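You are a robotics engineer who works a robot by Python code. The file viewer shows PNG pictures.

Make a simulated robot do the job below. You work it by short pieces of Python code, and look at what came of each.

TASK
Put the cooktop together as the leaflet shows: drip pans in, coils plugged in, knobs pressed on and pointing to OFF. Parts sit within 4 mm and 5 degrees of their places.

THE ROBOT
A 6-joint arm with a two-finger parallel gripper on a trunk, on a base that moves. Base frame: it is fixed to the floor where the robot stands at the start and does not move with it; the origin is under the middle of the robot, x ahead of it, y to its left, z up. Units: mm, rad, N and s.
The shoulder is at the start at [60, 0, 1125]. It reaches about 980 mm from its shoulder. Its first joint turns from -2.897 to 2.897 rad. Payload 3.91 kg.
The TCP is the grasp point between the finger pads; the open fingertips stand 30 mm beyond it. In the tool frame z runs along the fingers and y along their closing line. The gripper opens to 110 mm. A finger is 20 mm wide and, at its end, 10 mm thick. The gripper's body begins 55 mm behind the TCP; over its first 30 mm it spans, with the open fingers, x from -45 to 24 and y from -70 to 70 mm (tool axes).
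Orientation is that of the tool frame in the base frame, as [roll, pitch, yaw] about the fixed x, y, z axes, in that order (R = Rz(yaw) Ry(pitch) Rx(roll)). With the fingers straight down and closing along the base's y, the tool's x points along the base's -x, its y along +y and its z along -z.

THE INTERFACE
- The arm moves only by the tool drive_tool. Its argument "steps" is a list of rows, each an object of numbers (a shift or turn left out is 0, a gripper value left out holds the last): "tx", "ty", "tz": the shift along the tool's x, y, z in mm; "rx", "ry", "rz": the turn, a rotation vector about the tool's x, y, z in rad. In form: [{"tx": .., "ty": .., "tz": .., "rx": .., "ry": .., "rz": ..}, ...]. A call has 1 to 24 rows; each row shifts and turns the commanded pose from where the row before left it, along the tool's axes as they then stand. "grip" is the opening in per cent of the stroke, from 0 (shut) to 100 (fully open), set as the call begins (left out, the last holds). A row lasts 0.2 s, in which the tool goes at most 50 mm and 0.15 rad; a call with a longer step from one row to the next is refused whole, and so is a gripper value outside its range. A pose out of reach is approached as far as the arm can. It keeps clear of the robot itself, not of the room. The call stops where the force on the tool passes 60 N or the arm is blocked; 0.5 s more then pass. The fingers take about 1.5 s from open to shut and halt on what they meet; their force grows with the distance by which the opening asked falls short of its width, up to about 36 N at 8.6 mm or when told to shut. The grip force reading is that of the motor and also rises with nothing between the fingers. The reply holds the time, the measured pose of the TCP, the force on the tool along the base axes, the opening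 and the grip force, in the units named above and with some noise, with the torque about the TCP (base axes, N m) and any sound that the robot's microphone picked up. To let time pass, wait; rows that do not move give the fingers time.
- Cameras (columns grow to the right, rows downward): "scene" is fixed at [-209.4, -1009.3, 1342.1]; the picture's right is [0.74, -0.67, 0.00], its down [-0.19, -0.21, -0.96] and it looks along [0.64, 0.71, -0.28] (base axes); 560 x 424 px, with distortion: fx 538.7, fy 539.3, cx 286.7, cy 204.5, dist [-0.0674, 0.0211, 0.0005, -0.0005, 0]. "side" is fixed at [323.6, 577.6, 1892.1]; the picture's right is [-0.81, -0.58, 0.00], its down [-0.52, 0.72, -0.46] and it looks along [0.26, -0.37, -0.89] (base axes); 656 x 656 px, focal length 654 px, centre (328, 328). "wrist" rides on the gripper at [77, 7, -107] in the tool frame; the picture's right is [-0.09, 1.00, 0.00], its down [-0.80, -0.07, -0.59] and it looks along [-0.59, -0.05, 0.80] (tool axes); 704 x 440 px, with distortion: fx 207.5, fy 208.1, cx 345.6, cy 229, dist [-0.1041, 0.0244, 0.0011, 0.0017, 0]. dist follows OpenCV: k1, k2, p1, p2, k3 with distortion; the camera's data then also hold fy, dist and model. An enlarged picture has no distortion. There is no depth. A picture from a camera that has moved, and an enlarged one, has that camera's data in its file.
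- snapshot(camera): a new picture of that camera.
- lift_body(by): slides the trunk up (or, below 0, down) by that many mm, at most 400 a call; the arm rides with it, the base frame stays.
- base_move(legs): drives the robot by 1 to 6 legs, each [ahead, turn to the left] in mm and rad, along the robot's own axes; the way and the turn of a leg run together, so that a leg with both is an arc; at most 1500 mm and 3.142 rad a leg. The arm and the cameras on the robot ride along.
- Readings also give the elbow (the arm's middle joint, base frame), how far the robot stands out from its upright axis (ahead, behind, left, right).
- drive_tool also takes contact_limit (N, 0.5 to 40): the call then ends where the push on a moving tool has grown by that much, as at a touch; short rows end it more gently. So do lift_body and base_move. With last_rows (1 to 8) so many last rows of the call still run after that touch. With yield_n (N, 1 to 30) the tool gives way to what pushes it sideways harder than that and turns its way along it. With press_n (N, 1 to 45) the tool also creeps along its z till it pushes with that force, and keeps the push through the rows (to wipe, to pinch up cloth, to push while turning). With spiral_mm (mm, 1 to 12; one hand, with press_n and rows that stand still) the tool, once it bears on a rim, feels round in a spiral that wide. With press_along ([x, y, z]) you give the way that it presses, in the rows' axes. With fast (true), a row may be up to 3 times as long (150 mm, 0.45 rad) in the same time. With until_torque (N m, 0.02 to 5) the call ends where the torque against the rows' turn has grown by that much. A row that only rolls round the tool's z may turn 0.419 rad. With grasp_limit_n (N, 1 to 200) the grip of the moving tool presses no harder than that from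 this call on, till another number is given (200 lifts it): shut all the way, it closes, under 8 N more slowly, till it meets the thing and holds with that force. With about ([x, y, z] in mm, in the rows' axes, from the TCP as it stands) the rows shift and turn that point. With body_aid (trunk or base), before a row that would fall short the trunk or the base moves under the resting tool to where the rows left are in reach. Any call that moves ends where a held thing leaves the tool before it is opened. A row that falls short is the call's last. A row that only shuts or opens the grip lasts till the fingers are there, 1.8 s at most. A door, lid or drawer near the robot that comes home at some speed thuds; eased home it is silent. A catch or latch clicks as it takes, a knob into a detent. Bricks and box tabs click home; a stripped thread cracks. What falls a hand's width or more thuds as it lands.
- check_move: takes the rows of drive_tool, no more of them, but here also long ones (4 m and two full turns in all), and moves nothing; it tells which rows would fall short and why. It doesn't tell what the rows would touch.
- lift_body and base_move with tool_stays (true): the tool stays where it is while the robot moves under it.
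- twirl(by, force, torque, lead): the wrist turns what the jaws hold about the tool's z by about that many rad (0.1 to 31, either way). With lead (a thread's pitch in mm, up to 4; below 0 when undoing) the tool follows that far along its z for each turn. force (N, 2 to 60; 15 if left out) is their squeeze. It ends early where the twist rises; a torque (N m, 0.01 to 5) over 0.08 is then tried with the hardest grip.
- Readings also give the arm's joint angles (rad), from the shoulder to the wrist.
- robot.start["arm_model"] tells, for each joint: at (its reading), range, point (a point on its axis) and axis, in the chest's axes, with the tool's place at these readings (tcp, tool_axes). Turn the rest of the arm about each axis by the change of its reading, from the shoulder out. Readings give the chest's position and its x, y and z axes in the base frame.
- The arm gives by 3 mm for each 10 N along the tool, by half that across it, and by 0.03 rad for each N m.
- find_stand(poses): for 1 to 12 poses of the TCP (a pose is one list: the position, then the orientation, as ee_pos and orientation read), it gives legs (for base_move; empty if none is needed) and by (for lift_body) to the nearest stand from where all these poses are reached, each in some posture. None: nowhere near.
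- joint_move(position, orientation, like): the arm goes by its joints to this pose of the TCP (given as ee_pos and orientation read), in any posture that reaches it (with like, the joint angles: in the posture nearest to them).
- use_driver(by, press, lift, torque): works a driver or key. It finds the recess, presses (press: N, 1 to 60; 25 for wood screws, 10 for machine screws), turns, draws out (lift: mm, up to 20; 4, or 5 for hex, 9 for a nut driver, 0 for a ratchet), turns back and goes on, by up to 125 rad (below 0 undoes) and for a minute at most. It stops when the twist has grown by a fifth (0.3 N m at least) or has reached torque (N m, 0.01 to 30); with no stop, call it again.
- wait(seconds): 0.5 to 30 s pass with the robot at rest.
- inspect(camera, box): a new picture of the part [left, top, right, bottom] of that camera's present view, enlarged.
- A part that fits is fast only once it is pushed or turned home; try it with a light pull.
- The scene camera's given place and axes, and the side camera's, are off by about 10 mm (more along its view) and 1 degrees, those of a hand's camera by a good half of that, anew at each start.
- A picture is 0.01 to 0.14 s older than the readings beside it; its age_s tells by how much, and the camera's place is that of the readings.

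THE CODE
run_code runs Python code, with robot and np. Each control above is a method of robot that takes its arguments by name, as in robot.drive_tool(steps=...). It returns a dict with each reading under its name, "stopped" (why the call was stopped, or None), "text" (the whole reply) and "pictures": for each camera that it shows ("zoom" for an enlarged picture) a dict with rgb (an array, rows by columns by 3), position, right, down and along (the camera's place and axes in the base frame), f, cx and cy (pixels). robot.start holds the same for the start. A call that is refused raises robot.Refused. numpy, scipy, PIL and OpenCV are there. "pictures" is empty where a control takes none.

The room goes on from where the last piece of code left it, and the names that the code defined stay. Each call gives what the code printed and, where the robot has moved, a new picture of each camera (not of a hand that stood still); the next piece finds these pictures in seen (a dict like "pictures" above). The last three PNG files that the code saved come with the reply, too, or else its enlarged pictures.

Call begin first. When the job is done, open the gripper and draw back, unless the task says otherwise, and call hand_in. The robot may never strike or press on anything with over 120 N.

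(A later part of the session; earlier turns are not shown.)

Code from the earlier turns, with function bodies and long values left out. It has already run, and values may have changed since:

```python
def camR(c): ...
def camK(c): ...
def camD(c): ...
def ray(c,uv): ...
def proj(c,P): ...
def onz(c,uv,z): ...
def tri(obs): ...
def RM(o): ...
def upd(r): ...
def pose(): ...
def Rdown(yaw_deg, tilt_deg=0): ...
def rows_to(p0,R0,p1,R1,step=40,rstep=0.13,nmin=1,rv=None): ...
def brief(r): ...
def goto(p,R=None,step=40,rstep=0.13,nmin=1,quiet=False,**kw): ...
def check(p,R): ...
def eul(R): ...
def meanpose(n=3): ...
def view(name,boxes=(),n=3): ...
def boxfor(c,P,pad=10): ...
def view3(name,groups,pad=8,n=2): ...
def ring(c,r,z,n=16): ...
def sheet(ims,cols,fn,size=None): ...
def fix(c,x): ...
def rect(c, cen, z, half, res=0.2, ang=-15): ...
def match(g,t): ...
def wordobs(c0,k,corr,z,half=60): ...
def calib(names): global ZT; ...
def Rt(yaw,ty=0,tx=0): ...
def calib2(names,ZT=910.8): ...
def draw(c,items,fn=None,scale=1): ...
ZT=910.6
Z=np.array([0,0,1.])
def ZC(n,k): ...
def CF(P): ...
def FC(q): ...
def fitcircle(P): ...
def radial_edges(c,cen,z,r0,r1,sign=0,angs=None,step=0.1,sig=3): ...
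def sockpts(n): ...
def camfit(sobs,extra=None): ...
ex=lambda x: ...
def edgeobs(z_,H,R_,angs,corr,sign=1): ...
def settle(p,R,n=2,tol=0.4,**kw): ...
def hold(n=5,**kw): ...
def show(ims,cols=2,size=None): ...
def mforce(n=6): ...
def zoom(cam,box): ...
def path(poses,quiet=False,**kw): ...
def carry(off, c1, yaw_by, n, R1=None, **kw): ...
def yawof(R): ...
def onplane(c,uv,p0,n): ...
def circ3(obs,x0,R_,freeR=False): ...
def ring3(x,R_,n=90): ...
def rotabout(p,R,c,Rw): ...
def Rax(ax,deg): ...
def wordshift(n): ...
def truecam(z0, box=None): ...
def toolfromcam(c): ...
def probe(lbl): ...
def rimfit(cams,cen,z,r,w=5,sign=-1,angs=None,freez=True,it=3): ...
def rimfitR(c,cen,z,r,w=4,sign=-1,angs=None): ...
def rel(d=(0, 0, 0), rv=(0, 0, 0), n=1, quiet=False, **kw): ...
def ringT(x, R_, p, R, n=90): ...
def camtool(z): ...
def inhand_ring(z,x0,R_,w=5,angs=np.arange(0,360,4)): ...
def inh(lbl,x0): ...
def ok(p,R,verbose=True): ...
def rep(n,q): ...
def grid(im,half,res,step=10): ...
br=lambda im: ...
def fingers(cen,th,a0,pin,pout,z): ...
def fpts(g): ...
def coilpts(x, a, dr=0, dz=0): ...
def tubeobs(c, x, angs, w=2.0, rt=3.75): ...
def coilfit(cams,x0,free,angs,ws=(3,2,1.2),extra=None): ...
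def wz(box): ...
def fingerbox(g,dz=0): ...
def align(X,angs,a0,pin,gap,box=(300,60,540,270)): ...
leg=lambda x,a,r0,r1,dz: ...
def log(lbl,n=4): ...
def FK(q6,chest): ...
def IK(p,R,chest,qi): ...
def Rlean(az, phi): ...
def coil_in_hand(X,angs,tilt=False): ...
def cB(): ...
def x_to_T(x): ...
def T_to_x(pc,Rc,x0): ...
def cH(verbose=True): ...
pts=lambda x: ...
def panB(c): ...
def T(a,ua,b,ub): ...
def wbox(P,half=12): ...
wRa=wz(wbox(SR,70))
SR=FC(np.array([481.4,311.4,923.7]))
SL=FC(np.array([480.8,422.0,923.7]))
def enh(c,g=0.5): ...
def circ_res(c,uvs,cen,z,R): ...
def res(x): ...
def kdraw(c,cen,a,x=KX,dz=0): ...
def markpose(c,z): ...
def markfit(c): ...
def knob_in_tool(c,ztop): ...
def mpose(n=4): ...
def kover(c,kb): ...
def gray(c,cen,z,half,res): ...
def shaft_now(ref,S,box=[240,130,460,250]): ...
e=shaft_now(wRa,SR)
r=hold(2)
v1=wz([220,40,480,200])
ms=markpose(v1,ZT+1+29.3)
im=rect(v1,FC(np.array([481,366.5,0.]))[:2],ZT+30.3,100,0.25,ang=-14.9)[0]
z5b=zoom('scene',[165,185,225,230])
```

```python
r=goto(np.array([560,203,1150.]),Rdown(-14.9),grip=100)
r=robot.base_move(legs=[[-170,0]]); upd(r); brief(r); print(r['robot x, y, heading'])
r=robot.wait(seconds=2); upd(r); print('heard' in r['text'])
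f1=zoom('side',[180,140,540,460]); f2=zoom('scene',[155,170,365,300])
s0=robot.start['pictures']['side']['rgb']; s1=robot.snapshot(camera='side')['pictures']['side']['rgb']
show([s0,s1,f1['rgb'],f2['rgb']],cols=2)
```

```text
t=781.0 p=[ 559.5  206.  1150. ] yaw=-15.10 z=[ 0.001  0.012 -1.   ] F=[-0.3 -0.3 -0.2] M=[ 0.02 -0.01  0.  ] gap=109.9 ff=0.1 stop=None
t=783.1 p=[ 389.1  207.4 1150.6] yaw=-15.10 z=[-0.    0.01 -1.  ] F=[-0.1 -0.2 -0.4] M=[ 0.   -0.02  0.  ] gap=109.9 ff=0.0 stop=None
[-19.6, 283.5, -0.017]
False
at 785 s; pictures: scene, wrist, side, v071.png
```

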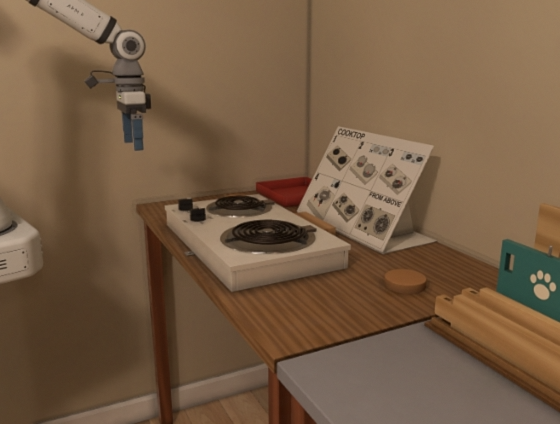

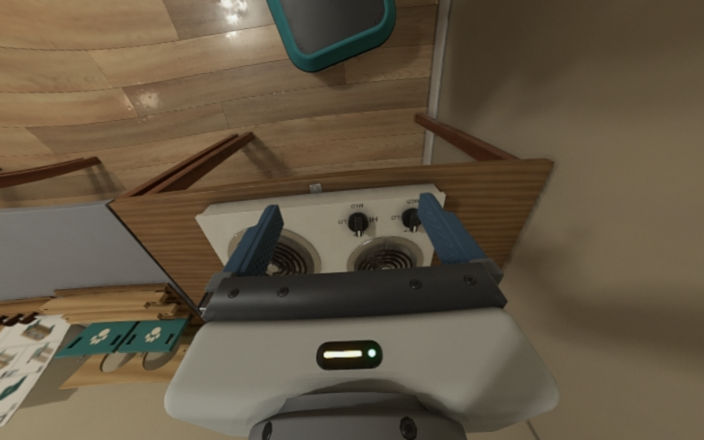

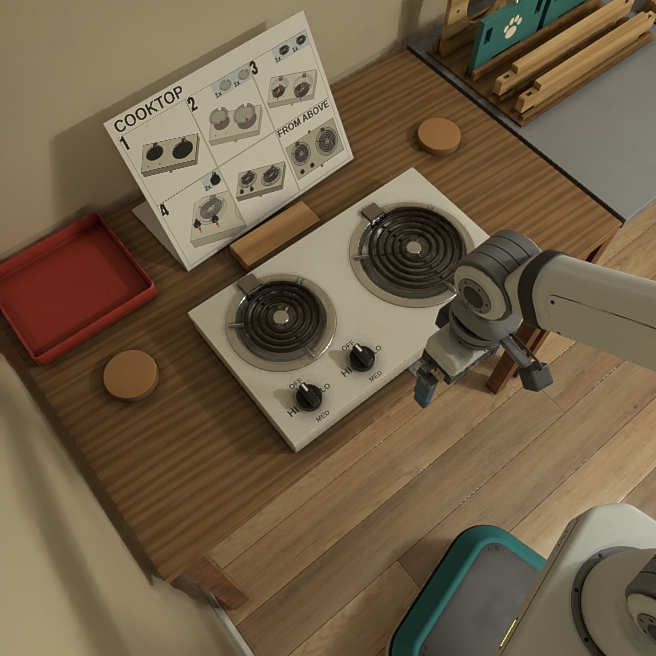

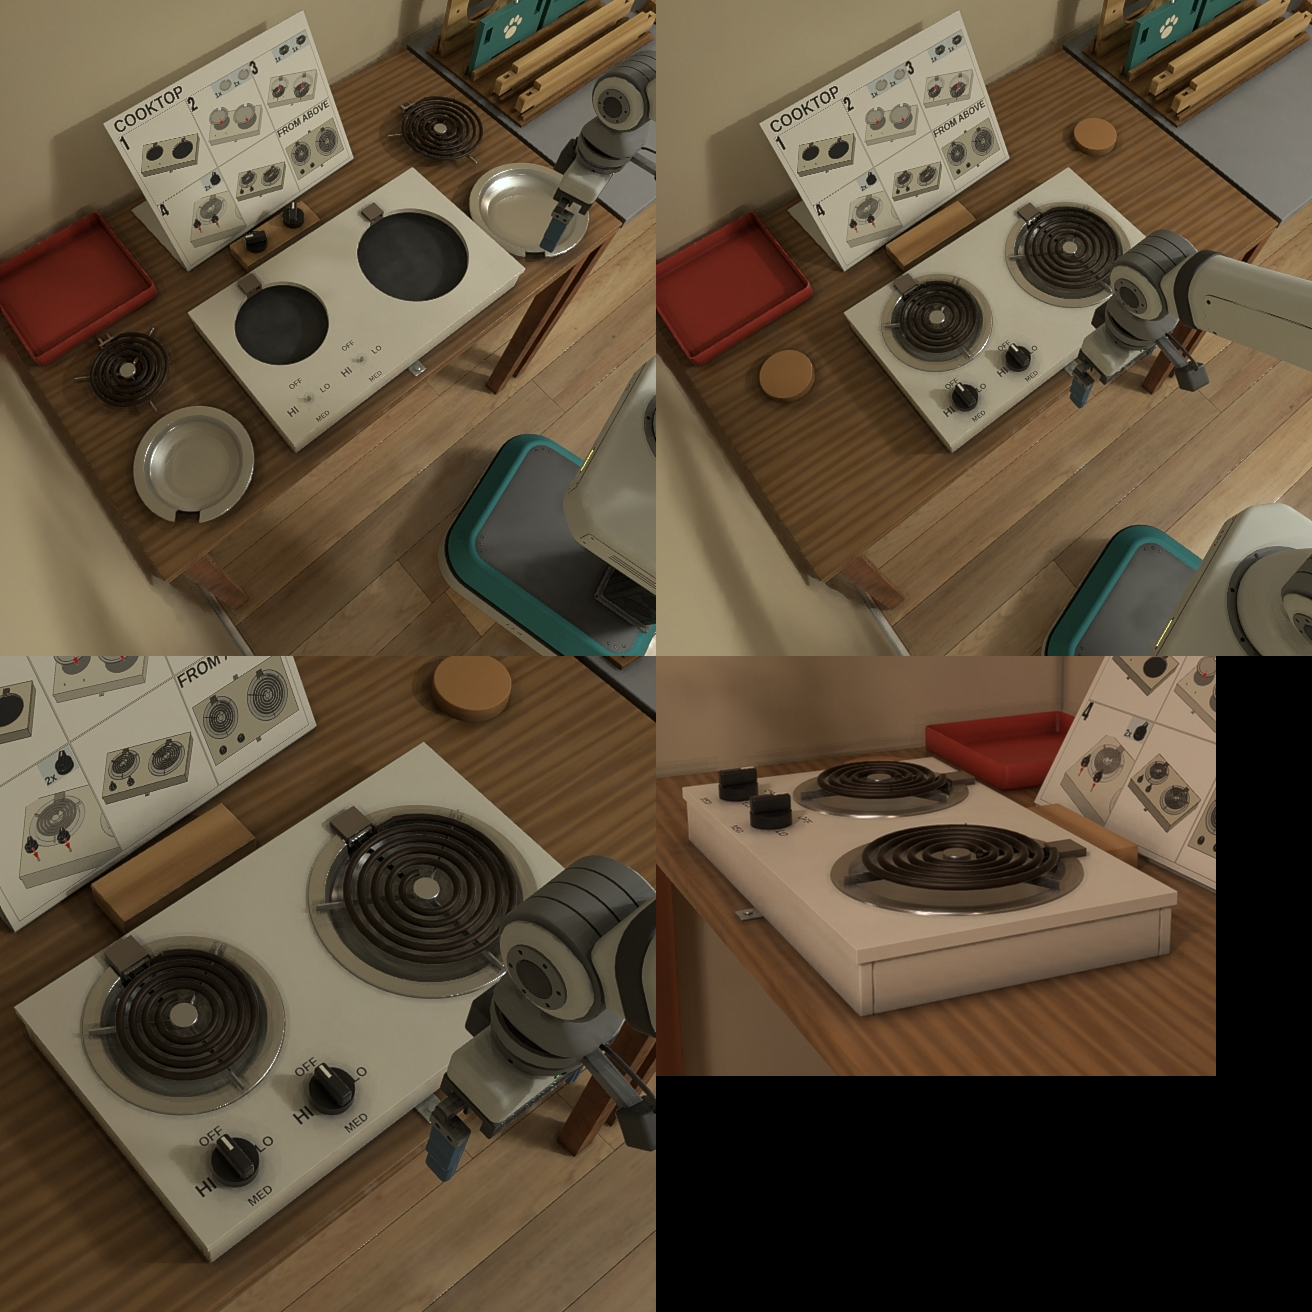

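Request:
hand_in()

```text
Handed in.
```

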